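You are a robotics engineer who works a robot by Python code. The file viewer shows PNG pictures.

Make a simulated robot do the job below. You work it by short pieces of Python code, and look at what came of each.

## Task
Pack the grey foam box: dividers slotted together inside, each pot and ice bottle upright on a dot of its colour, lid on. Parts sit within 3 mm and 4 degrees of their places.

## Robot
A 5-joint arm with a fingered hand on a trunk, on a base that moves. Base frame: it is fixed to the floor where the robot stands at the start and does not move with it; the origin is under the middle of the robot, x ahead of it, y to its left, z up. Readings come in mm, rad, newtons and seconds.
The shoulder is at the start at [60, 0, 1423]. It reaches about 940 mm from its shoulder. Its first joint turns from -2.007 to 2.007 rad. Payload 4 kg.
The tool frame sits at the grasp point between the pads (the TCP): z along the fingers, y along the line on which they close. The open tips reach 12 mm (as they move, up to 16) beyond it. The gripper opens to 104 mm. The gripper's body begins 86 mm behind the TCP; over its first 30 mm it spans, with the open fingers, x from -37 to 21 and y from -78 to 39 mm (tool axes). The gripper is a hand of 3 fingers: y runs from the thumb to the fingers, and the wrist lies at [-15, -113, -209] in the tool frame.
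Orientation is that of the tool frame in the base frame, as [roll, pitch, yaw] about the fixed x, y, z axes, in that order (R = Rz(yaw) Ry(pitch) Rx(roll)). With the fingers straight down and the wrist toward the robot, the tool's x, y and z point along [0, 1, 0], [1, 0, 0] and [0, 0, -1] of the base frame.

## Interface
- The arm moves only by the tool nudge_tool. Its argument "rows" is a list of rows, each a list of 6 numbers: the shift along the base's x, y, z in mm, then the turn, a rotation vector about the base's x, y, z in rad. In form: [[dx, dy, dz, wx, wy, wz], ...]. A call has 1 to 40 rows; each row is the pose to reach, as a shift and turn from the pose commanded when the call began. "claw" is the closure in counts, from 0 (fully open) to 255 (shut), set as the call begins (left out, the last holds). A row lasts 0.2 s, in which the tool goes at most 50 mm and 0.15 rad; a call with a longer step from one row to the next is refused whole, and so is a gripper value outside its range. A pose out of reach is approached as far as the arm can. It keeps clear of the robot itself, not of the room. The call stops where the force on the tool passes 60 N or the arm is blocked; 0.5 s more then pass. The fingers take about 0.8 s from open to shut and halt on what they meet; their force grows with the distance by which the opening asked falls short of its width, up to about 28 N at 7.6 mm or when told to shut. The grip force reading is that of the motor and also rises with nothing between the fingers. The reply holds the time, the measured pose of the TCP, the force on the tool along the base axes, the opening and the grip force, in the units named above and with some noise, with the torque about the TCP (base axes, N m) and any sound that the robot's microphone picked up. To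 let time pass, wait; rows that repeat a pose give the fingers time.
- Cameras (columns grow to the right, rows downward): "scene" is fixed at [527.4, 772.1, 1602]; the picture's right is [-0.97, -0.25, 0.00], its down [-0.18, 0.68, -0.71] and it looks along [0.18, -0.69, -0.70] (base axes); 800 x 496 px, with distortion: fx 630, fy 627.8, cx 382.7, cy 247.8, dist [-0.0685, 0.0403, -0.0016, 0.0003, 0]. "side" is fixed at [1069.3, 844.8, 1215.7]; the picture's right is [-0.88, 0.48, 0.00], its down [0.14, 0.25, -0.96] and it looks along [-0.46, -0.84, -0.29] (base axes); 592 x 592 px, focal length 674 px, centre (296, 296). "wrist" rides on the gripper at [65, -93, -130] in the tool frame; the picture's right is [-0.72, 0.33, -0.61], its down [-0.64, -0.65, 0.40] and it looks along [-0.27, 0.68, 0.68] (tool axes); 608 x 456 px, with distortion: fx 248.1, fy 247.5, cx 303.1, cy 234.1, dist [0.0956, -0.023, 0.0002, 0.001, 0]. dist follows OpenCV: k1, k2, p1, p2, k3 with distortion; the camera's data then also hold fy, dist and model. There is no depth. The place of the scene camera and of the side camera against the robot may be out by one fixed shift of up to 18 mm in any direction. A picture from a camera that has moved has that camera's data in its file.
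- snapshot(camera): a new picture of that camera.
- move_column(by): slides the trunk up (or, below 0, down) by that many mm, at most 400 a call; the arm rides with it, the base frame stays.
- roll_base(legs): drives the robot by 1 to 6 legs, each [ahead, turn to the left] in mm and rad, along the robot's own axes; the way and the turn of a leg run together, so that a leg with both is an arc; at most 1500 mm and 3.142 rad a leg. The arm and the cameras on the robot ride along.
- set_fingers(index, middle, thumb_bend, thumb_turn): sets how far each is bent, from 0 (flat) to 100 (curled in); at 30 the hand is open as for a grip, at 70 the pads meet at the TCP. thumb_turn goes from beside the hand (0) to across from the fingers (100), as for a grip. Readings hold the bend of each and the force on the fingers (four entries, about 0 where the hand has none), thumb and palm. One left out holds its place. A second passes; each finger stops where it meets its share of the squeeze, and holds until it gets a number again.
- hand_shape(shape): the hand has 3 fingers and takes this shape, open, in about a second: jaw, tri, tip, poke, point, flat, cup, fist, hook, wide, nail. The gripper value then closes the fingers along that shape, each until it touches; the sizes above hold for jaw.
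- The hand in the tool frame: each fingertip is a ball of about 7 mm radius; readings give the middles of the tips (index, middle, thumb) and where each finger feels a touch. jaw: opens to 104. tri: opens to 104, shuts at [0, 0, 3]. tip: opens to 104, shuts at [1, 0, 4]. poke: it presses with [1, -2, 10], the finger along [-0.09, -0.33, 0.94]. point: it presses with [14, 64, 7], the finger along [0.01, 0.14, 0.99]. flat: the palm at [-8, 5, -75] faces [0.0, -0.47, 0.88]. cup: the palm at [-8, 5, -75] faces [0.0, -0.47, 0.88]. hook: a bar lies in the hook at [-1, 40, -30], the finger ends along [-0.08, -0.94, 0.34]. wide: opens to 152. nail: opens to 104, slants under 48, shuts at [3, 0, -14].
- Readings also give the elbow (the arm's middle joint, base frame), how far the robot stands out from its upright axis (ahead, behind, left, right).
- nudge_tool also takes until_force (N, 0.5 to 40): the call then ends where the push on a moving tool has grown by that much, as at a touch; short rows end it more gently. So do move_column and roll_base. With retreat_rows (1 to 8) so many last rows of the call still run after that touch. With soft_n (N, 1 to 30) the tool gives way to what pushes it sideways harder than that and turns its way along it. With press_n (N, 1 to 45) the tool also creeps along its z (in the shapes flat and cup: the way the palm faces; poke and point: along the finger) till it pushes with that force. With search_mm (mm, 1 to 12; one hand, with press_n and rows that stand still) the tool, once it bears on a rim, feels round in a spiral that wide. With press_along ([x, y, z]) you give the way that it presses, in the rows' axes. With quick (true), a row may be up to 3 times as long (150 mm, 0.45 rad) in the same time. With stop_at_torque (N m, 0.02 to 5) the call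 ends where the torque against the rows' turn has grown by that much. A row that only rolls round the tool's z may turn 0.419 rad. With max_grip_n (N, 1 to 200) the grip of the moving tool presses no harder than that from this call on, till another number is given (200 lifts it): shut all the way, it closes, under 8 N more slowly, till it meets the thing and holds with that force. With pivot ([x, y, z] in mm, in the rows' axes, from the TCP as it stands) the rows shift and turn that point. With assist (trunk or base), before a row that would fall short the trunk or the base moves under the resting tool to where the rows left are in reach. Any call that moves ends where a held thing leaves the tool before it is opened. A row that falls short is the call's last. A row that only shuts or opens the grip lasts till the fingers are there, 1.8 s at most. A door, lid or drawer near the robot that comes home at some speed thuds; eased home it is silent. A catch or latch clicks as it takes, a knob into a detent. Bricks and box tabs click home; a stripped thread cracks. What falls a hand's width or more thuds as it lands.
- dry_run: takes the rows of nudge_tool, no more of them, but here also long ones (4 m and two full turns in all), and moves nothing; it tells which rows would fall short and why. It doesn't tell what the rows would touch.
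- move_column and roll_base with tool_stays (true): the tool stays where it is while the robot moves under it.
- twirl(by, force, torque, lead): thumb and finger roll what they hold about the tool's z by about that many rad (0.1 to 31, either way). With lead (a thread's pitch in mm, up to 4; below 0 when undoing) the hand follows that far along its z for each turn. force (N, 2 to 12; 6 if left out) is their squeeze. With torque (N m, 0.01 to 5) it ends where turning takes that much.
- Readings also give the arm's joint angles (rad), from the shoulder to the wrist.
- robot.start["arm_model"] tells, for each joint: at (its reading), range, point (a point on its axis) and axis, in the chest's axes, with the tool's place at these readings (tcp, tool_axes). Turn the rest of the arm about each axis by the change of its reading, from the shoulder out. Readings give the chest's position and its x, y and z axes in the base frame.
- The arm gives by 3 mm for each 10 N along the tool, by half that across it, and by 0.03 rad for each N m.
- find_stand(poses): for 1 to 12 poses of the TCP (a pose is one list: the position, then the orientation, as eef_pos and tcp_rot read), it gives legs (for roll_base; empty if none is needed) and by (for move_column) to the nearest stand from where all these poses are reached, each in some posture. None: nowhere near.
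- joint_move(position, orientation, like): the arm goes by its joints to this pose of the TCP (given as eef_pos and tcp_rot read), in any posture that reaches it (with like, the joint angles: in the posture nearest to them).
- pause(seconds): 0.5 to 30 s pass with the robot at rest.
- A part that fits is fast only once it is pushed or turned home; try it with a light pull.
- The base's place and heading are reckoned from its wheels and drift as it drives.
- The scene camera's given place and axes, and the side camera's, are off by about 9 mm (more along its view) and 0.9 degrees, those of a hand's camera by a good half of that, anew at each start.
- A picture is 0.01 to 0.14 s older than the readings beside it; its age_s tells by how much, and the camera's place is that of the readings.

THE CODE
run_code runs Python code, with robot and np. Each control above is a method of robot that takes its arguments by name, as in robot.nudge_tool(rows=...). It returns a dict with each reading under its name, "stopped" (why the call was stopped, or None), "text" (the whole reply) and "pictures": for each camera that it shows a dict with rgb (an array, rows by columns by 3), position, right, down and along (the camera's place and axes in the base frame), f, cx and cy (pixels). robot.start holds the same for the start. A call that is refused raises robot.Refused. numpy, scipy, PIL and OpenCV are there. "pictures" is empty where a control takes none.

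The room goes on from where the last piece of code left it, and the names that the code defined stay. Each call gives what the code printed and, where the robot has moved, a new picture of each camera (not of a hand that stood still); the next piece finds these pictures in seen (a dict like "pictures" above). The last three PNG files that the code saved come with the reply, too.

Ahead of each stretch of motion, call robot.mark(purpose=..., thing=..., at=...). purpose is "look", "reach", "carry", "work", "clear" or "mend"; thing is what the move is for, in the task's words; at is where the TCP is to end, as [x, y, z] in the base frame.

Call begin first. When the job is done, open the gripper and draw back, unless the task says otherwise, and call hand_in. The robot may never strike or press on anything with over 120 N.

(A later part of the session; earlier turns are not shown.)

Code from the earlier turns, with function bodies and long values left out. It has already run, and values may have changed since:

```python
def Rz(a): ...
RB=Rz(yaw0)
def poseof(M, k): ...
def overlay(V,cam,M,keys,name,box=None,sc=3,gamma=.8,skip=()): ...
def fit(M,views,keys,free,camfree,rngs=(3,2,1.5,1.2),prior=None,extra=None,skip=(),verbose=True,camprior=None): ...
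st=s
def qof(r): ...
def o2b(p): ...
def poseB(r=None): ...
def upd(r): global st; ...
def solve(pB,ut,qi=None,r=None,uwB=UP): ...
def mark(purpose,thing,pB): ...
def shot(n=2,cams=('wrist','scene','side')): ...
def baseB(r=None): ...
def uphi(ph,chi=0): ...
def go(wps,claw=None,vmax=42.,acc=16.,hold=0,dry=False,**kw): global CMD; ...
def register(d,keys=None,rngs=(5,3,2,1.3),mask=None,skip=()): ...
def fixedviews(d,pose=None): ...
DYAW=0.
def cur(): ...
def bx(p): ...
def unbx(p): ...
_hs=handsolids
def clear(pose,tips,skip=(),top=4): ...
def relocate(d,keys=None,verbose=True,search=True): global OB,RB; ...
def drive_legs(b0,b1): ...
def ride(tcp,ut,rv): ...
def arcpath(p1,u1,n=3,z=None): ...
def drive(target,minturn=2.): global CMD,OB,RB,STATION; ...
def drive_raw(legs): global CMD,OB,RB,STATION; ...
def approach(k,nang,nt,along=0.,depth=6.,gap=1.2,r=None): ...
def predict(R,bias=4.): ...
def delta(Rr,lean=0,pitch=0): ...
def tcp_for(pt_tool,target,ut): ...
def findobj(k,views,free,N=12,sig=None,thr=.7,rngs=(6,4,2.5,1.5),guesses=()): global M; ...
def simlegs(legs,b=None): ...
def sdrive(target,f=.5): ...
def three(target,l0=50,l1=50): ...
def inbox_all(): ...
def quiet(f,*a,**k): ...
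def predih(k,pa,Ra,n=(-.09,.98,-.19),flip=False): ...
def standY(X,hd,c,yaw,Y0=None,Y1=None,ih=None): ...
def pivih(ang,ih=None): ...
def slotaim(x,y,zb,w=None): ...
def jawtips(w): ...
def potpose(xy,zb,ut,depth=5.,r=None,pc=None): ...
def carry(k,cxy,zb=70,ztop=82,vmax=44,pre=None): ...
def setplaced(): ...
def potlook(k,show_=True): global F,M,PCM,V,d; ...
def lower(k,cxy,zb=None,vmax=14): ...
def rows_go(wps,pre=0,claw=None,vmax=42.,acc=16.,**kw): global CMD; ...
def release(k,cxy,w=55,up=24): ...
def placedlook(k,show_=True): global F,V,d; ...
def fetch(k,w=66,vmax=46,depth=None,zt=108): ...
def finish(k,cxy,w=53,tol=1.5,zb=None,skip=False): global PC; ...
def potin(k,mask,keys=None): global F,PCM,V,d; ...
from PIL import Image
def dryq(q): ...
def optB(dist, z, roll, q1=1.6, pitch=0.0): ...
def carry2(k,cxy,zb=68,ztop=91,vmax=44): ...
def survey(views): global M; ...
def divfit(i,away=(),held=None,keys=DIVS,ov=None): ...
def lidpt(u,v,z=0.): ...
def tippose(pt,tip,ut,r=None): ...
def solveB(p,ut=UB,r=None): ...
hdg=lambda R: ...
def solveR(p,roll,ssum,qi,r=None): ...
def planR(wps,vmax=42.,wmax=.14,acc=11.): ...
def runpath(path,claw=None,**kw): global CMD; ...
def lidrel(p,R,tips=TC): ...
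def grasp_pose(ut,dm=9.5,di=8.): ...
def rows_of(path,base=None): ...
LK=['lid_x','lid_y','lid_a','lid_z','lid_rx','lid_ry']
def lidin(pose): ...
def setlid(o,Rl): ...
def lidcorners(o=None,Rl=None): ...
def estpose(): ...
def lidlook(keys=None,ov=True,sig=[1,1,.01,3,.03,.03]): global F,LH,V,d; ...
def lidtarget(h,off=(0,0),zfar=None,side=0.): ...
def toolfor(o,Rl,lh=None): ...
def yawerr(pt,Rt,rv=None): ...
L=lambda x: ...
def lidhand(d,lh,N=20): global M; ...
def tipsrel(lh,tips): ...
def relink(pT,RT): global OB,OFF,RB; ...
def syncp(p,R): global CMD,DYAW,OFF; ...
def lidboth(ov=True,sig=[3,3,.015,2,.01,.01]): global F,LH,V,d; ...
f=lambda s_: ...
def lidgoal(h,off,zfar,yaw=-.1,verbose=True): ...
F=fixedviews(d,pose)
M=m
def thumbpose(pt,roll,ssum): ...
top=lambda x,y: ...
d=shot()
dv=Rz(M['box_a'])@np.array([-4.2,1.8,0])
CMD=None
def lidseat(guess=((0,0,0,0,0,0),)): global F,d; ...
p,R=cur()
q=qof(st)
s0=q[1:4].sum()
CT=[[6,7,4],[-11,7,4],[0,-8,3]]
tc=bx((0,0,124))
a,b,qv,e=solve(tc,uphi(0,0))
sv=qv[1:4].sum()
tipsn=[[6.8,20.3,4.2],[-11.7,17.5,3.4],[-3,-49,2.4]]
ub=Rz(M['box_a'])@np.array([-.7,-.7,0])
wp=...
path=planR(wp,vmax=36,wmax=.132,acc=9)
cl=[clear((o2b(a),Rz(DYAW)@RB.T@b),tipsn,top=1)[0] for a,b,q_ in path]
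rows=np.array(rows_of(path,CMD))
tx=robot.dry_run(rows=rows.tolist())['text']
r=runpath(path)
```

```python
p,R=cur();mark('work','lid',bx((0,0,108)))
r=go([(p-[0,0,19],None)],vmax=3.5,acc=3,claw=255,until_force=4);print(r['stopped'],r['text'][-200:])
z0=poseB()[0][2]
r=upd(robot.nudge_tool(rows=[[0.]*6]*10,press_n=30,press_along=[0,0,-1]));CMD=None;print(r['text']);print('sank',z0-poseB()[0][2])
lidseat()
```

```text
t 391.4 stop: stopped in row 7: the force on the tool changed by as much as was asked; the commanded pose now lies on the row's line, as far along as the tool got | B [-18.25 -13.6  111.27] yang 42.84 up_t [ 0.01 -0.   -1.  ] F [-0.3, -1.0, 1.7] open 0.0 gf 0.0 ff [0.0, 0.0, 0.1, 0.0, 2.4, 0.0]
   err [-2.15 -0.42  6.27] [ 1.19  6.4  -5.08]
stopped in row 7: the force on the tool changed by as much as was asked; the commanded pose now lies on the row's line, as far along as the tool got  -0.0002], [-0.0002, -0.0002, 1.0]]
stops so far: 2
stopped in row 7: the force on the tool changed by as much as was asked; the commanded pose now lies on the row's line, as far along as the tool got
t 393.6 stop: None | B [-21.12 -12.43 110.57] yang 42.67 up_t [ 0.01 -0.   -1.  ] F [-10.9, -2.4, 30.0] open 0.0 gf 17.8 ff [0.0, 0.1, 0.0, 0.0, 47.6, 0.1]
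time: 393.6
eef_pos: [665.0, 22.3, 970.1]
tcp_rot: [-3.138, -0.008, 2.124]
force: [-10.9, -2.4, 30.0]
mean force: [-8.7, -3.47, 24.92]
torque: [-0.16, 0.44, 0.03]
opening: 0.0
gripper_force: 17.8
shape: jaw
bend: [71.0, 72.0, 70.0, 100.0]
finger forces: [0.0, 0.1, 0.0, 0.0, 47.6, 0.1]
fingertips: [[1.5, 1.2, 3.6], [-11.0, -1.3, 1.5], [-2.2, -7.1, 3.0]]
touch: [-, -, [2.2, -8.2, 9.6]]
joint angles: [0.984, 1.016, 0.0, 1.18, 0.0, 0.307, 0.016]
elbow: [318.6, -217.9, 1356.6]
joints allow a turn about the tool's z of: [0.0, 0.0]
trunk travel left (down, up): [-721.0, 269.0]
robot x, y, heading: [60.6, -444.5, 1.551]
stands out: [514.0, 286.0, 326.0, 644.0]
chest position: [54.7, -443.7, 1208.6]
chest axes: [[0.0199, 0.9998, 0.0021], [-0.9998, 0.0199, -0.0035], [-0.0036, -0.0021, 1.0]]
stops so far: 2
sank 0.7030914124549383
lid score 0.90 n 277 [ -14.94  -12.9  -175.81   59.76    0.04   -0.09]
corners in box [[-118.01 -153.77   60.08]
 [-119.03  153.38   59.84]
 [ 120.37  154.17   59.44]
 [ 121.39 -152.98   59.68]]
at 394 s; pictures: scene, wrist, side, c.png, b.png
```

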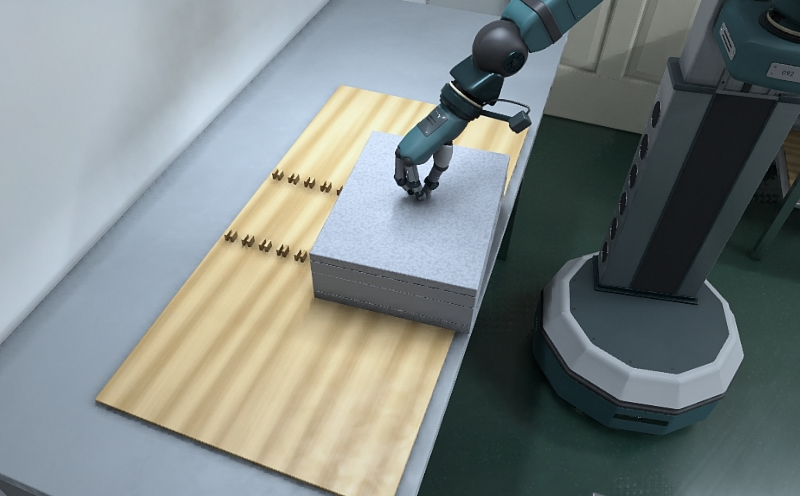

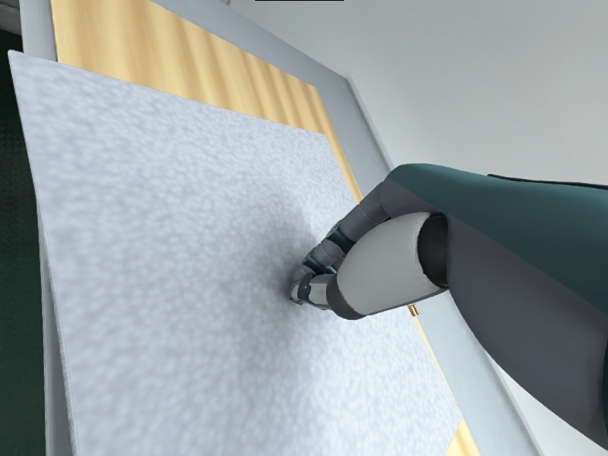

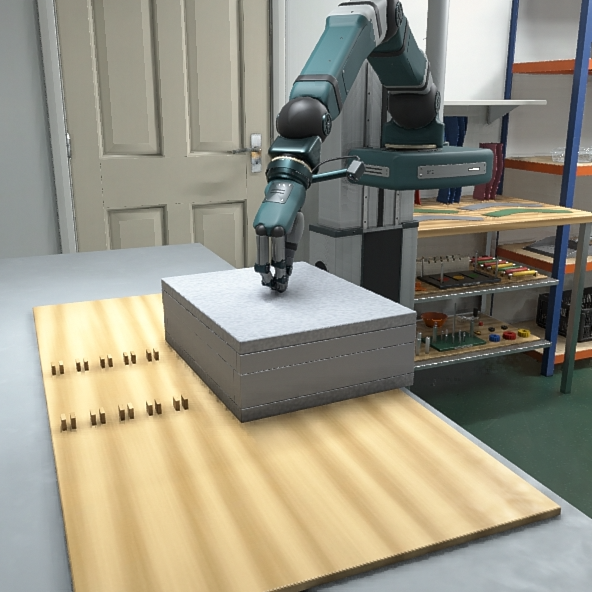

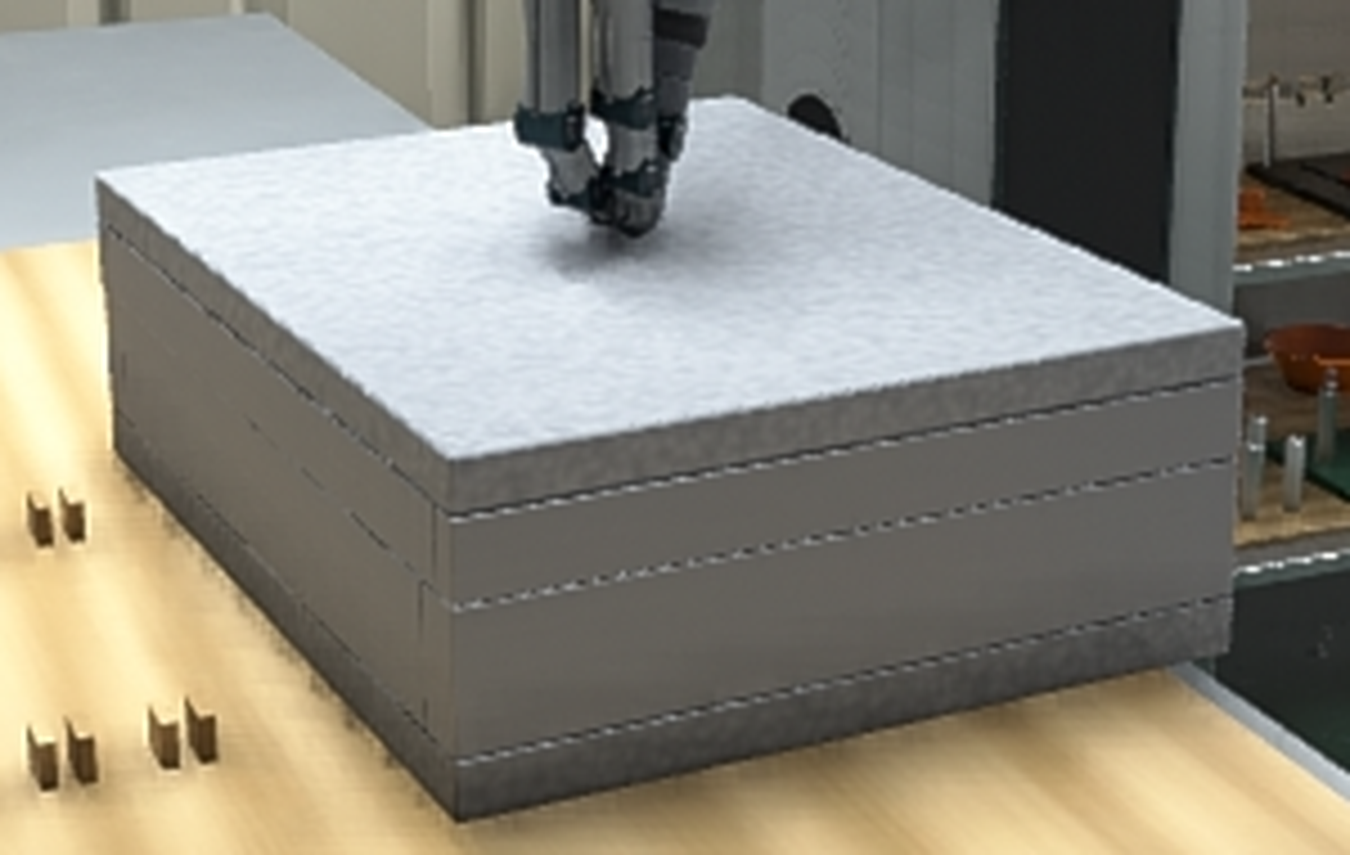

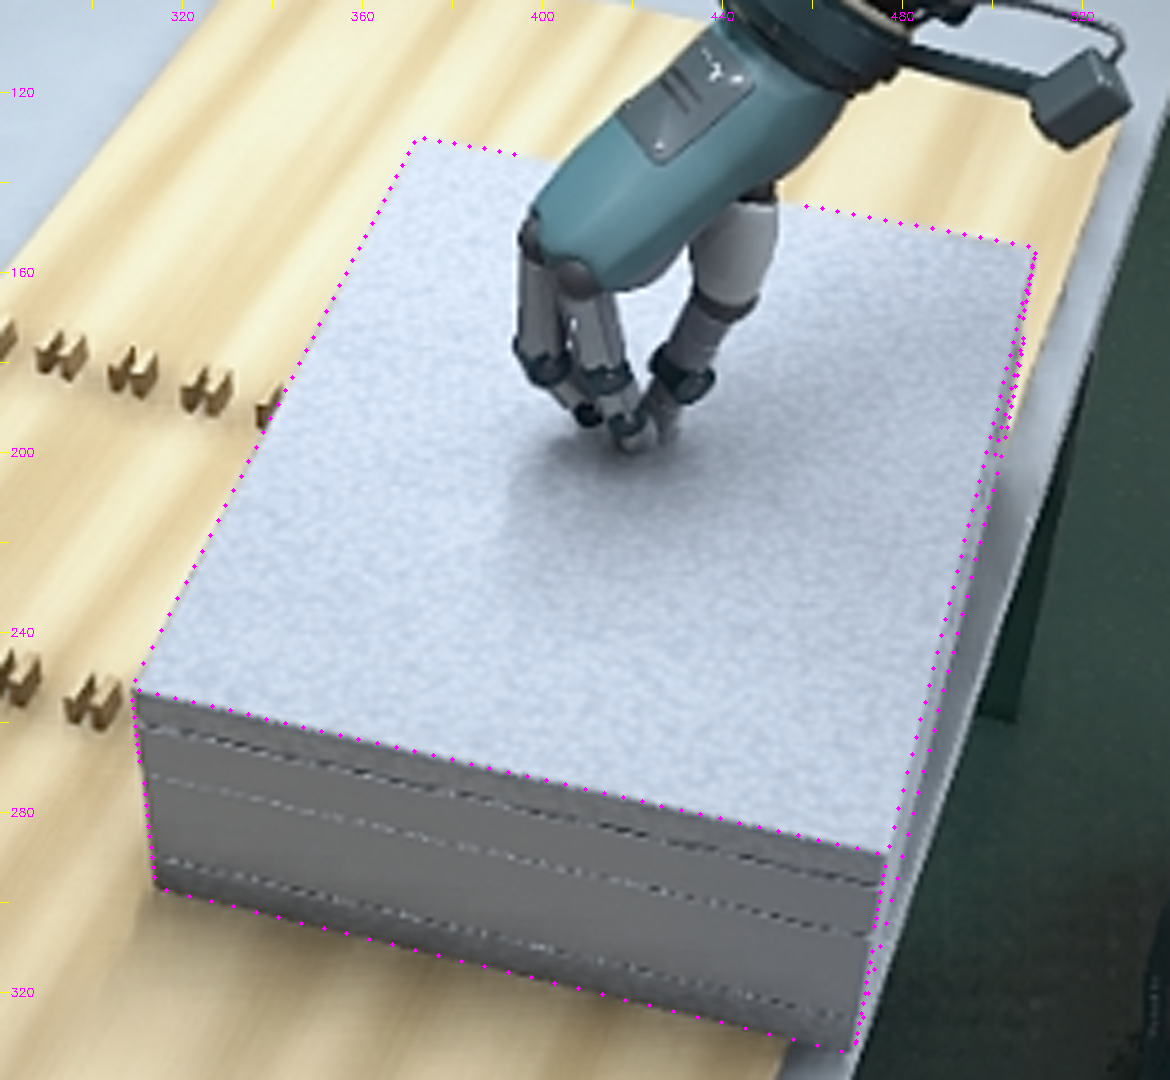

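```python
p,R=cur();sh=baseB()[2];u=np.r_[(p-sh)[:2],0];u/=np.linalg.norm(u);pe=p-u*265+[0,0,110]
mark('clear','lid',pe)
r=upd(robot.nudge_tool(rows=[[0,0,z,0,0,0] for z in(3.,8.,16.,28.,40.)]));CMD=None
p,R=cur();r=go([(p-u*50+[0,0,34],uphi(0,0)),(pe,uphi(0,0))],claw=0,vmax=42,acc=11)
lidseat()
V=register(d,['lid','box','board'],rngs=(5,3,2,1.5,1.2))
m,cc=fit(M,[V]+F,['lid','box','board'],LK+['box_x','box_y','box_a'],[0],rngs=(2,1.5,1.2,1.));M=m;V.cam=cc[0]
print('box',M['box_x'],M['box_y'],np.degrees(M['box_a']));print('lid centre in box',unbx(poseof(M,'lid')[0]),'yaw',(np.degrees(M['lid_a']-M['box_a'])+360)%360-180);print(np.array([unbx(c) for c in lidcorners()]))
im=d['wrist']['rgb'] if isinstance(d['wrist'],dict) else d['wrist'];Image.fromarray(np.uint8(im)).resize((1520,1140),Image.LANCZOS).save('a.png')
```

```text
t 395.0 stop: None | B [-19.05 -12.73 133.17] yang 42.78 up_t [ 0.   -0.01 -1.  ] F [0.3, -0.4, -0.2] open 0.0 gf 18.1 ff [0.0, 0.0, 0.0, 0.1, 0.0, 0.0]
t 397.6 stop: None | B [-209.45 -199.65  219.49] yang 43.12 up_t [-0.01  0.   -1.  ] F [1.0, -0.8, -0.4] open 98.6 gf 0.1 ff [0.0, 0.1, 0.0, 0.0, 0.0, 0.0]
   err [ 0.23 -1.02 -1.08] [-3.37 -6.3   4.95]
lid score 0.92 n 309 [ -15.02  -12.99 -175.77   59.93    0.06   -0.09]
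corners in box [[-117.97 -153.96   60.27]
 [-119.24  153.2    59.96]
 [ 120.16  154.18   59.59]
 [ 121.43 -152.97   59.9 ]]
n 343 med|r| 0.183
pnp-odo [ 2.06 -1.76 -0.72] [ 4.32 -0.76 -0.53] sd [0.16 0.21 0.21 0.3  0.51 0.36]
n 1149 med|r| 0.163
box -15.641799272073282 -13.025280125202503 3.8878717698961807
lid centre in box [ 0.65  0.23 60.04] yaw 0.3528114463623808
[[-118.1  -154.08   60.14]
 [-120.    153.07   60.1 ]
 [ 119.4   154.54   59.94]
 [ 121.29 -152.61   59.98]]
at 398 s; pictures: scene, wrist, side, c.png, b.png, a.png
```

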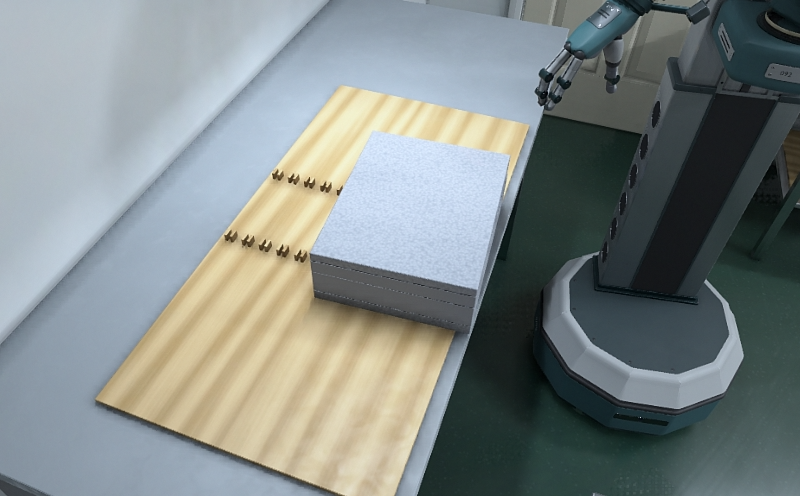

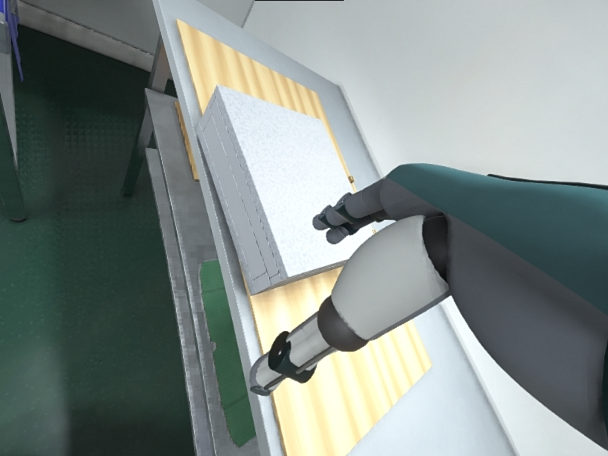

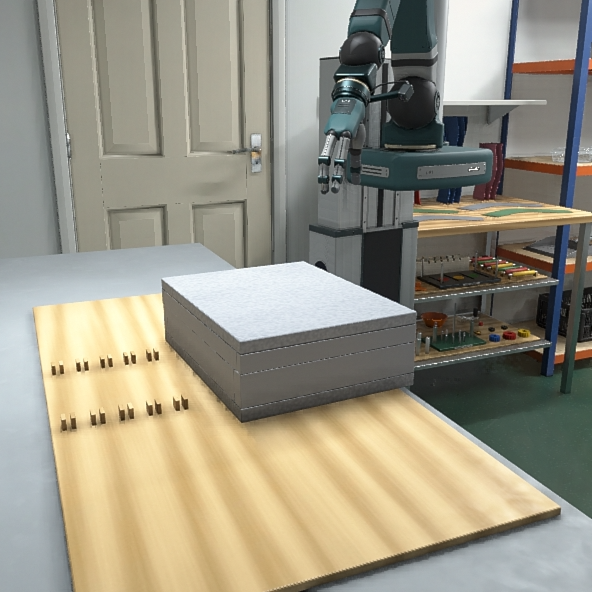

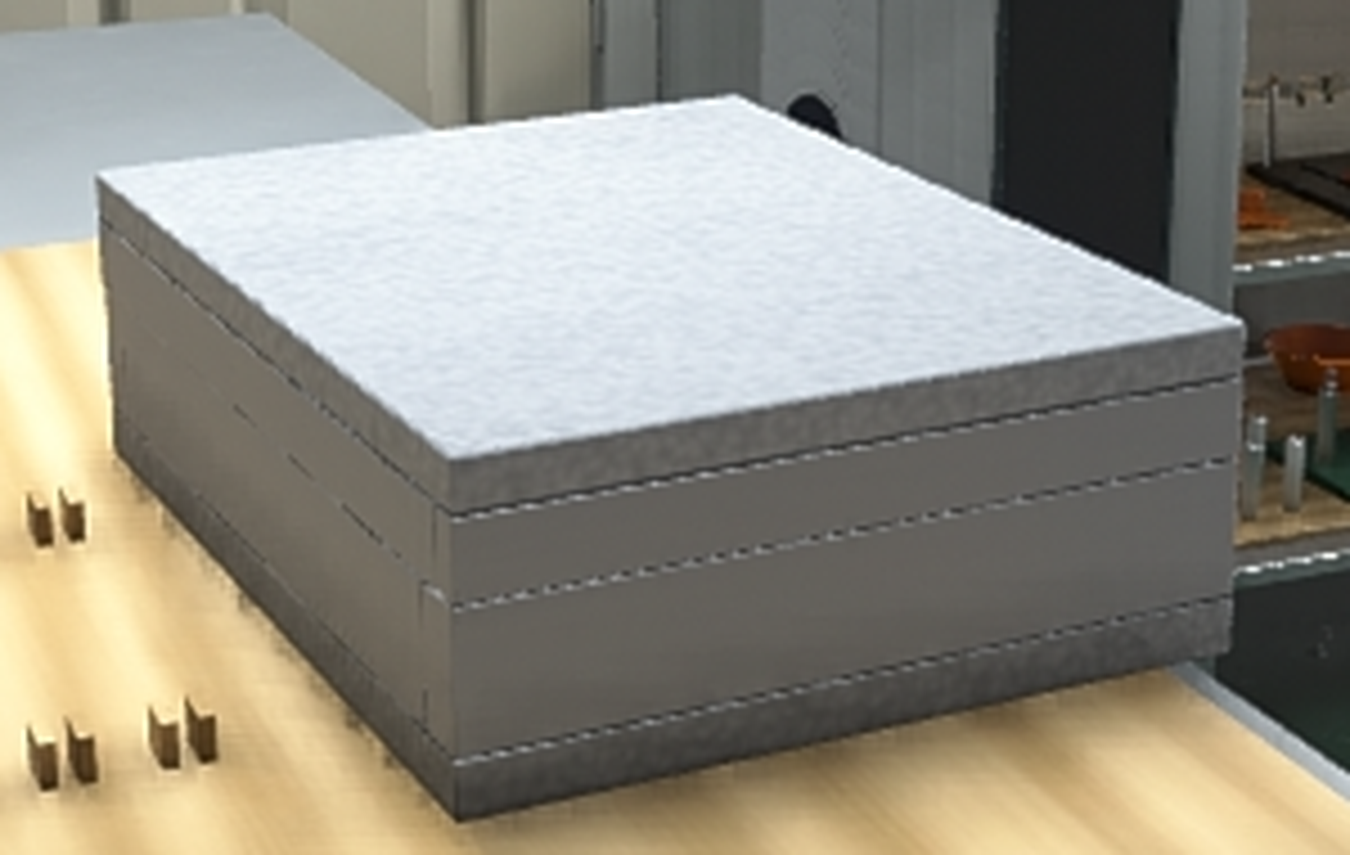

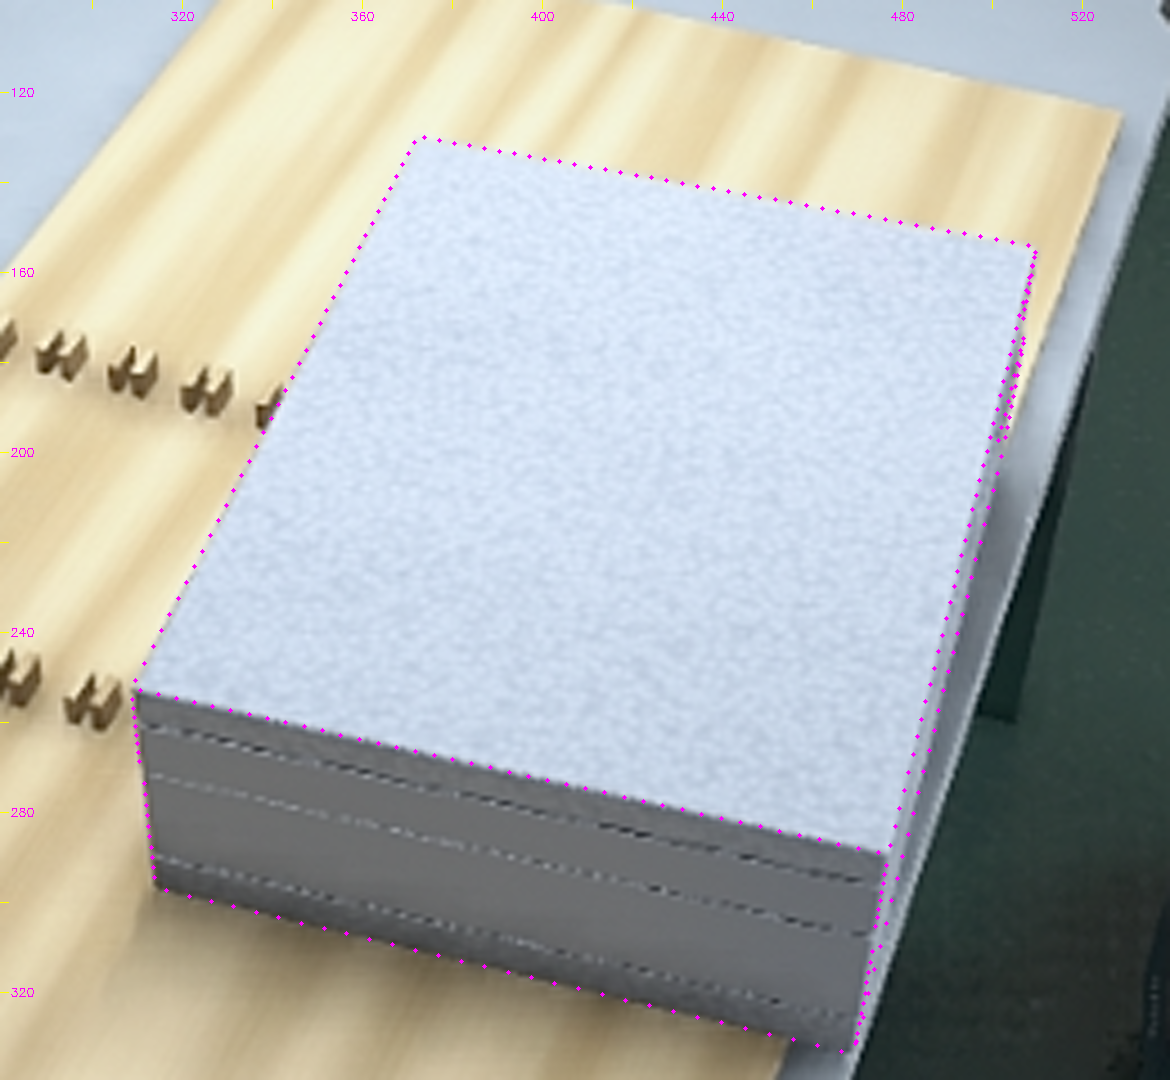

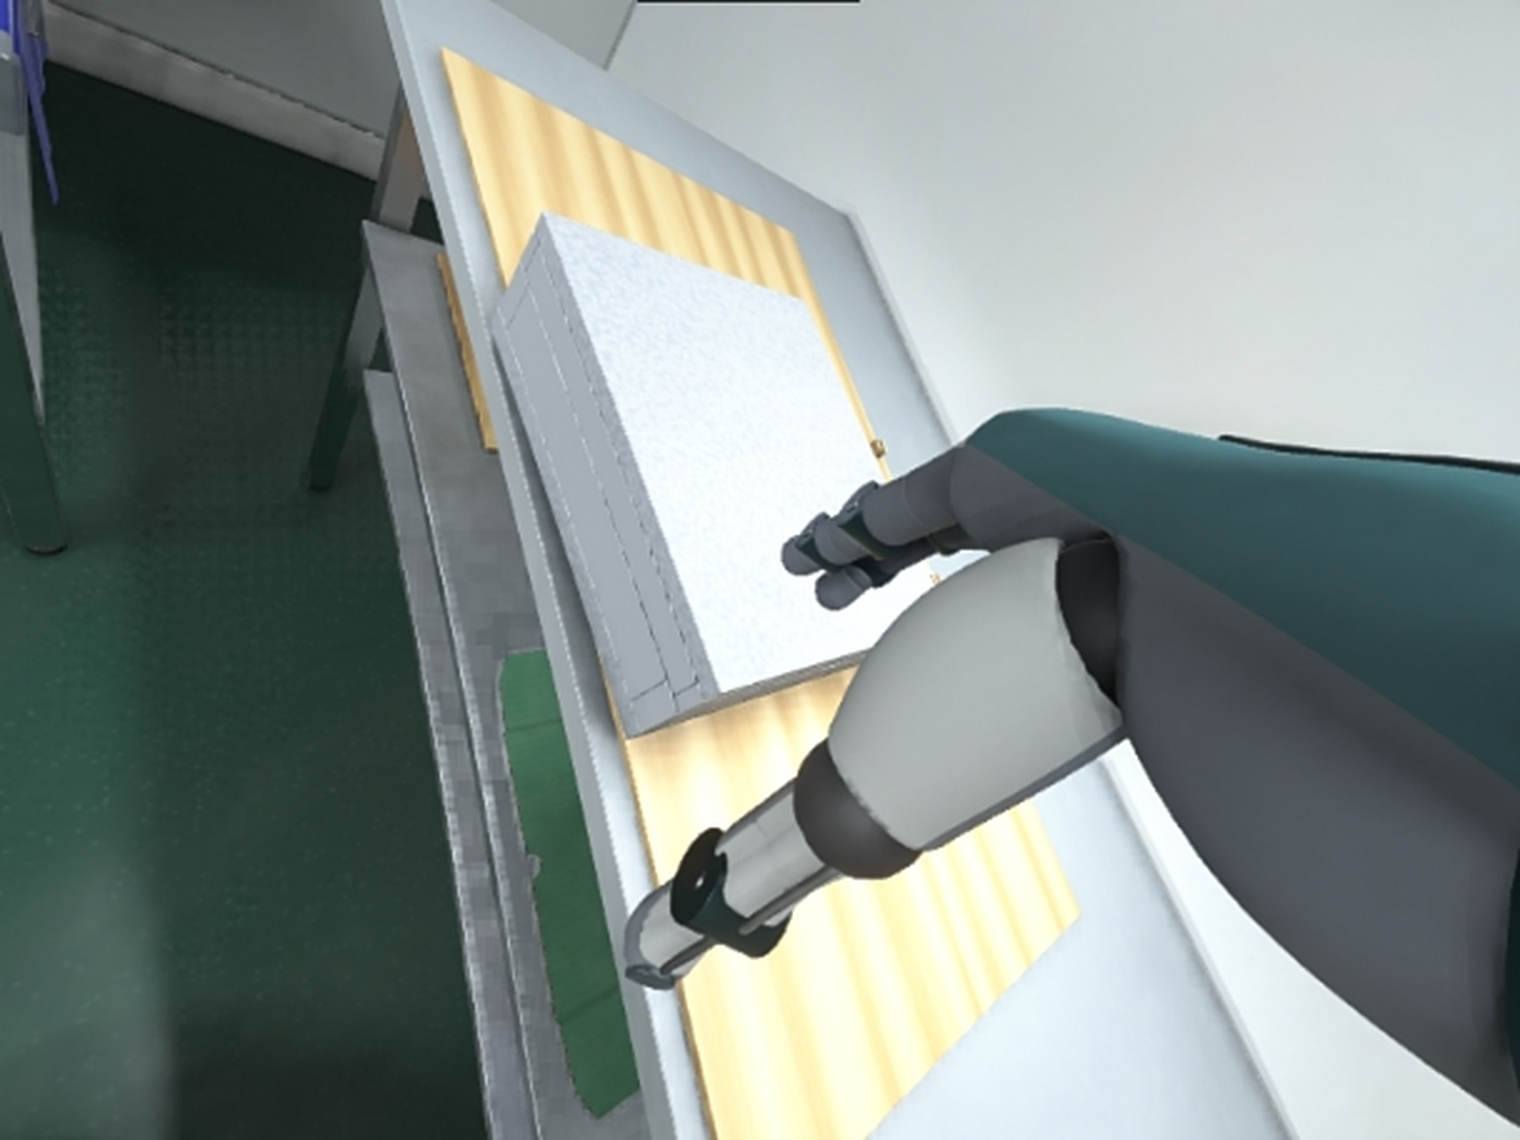

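Request:
hand_in()

```text
Handed in.
```

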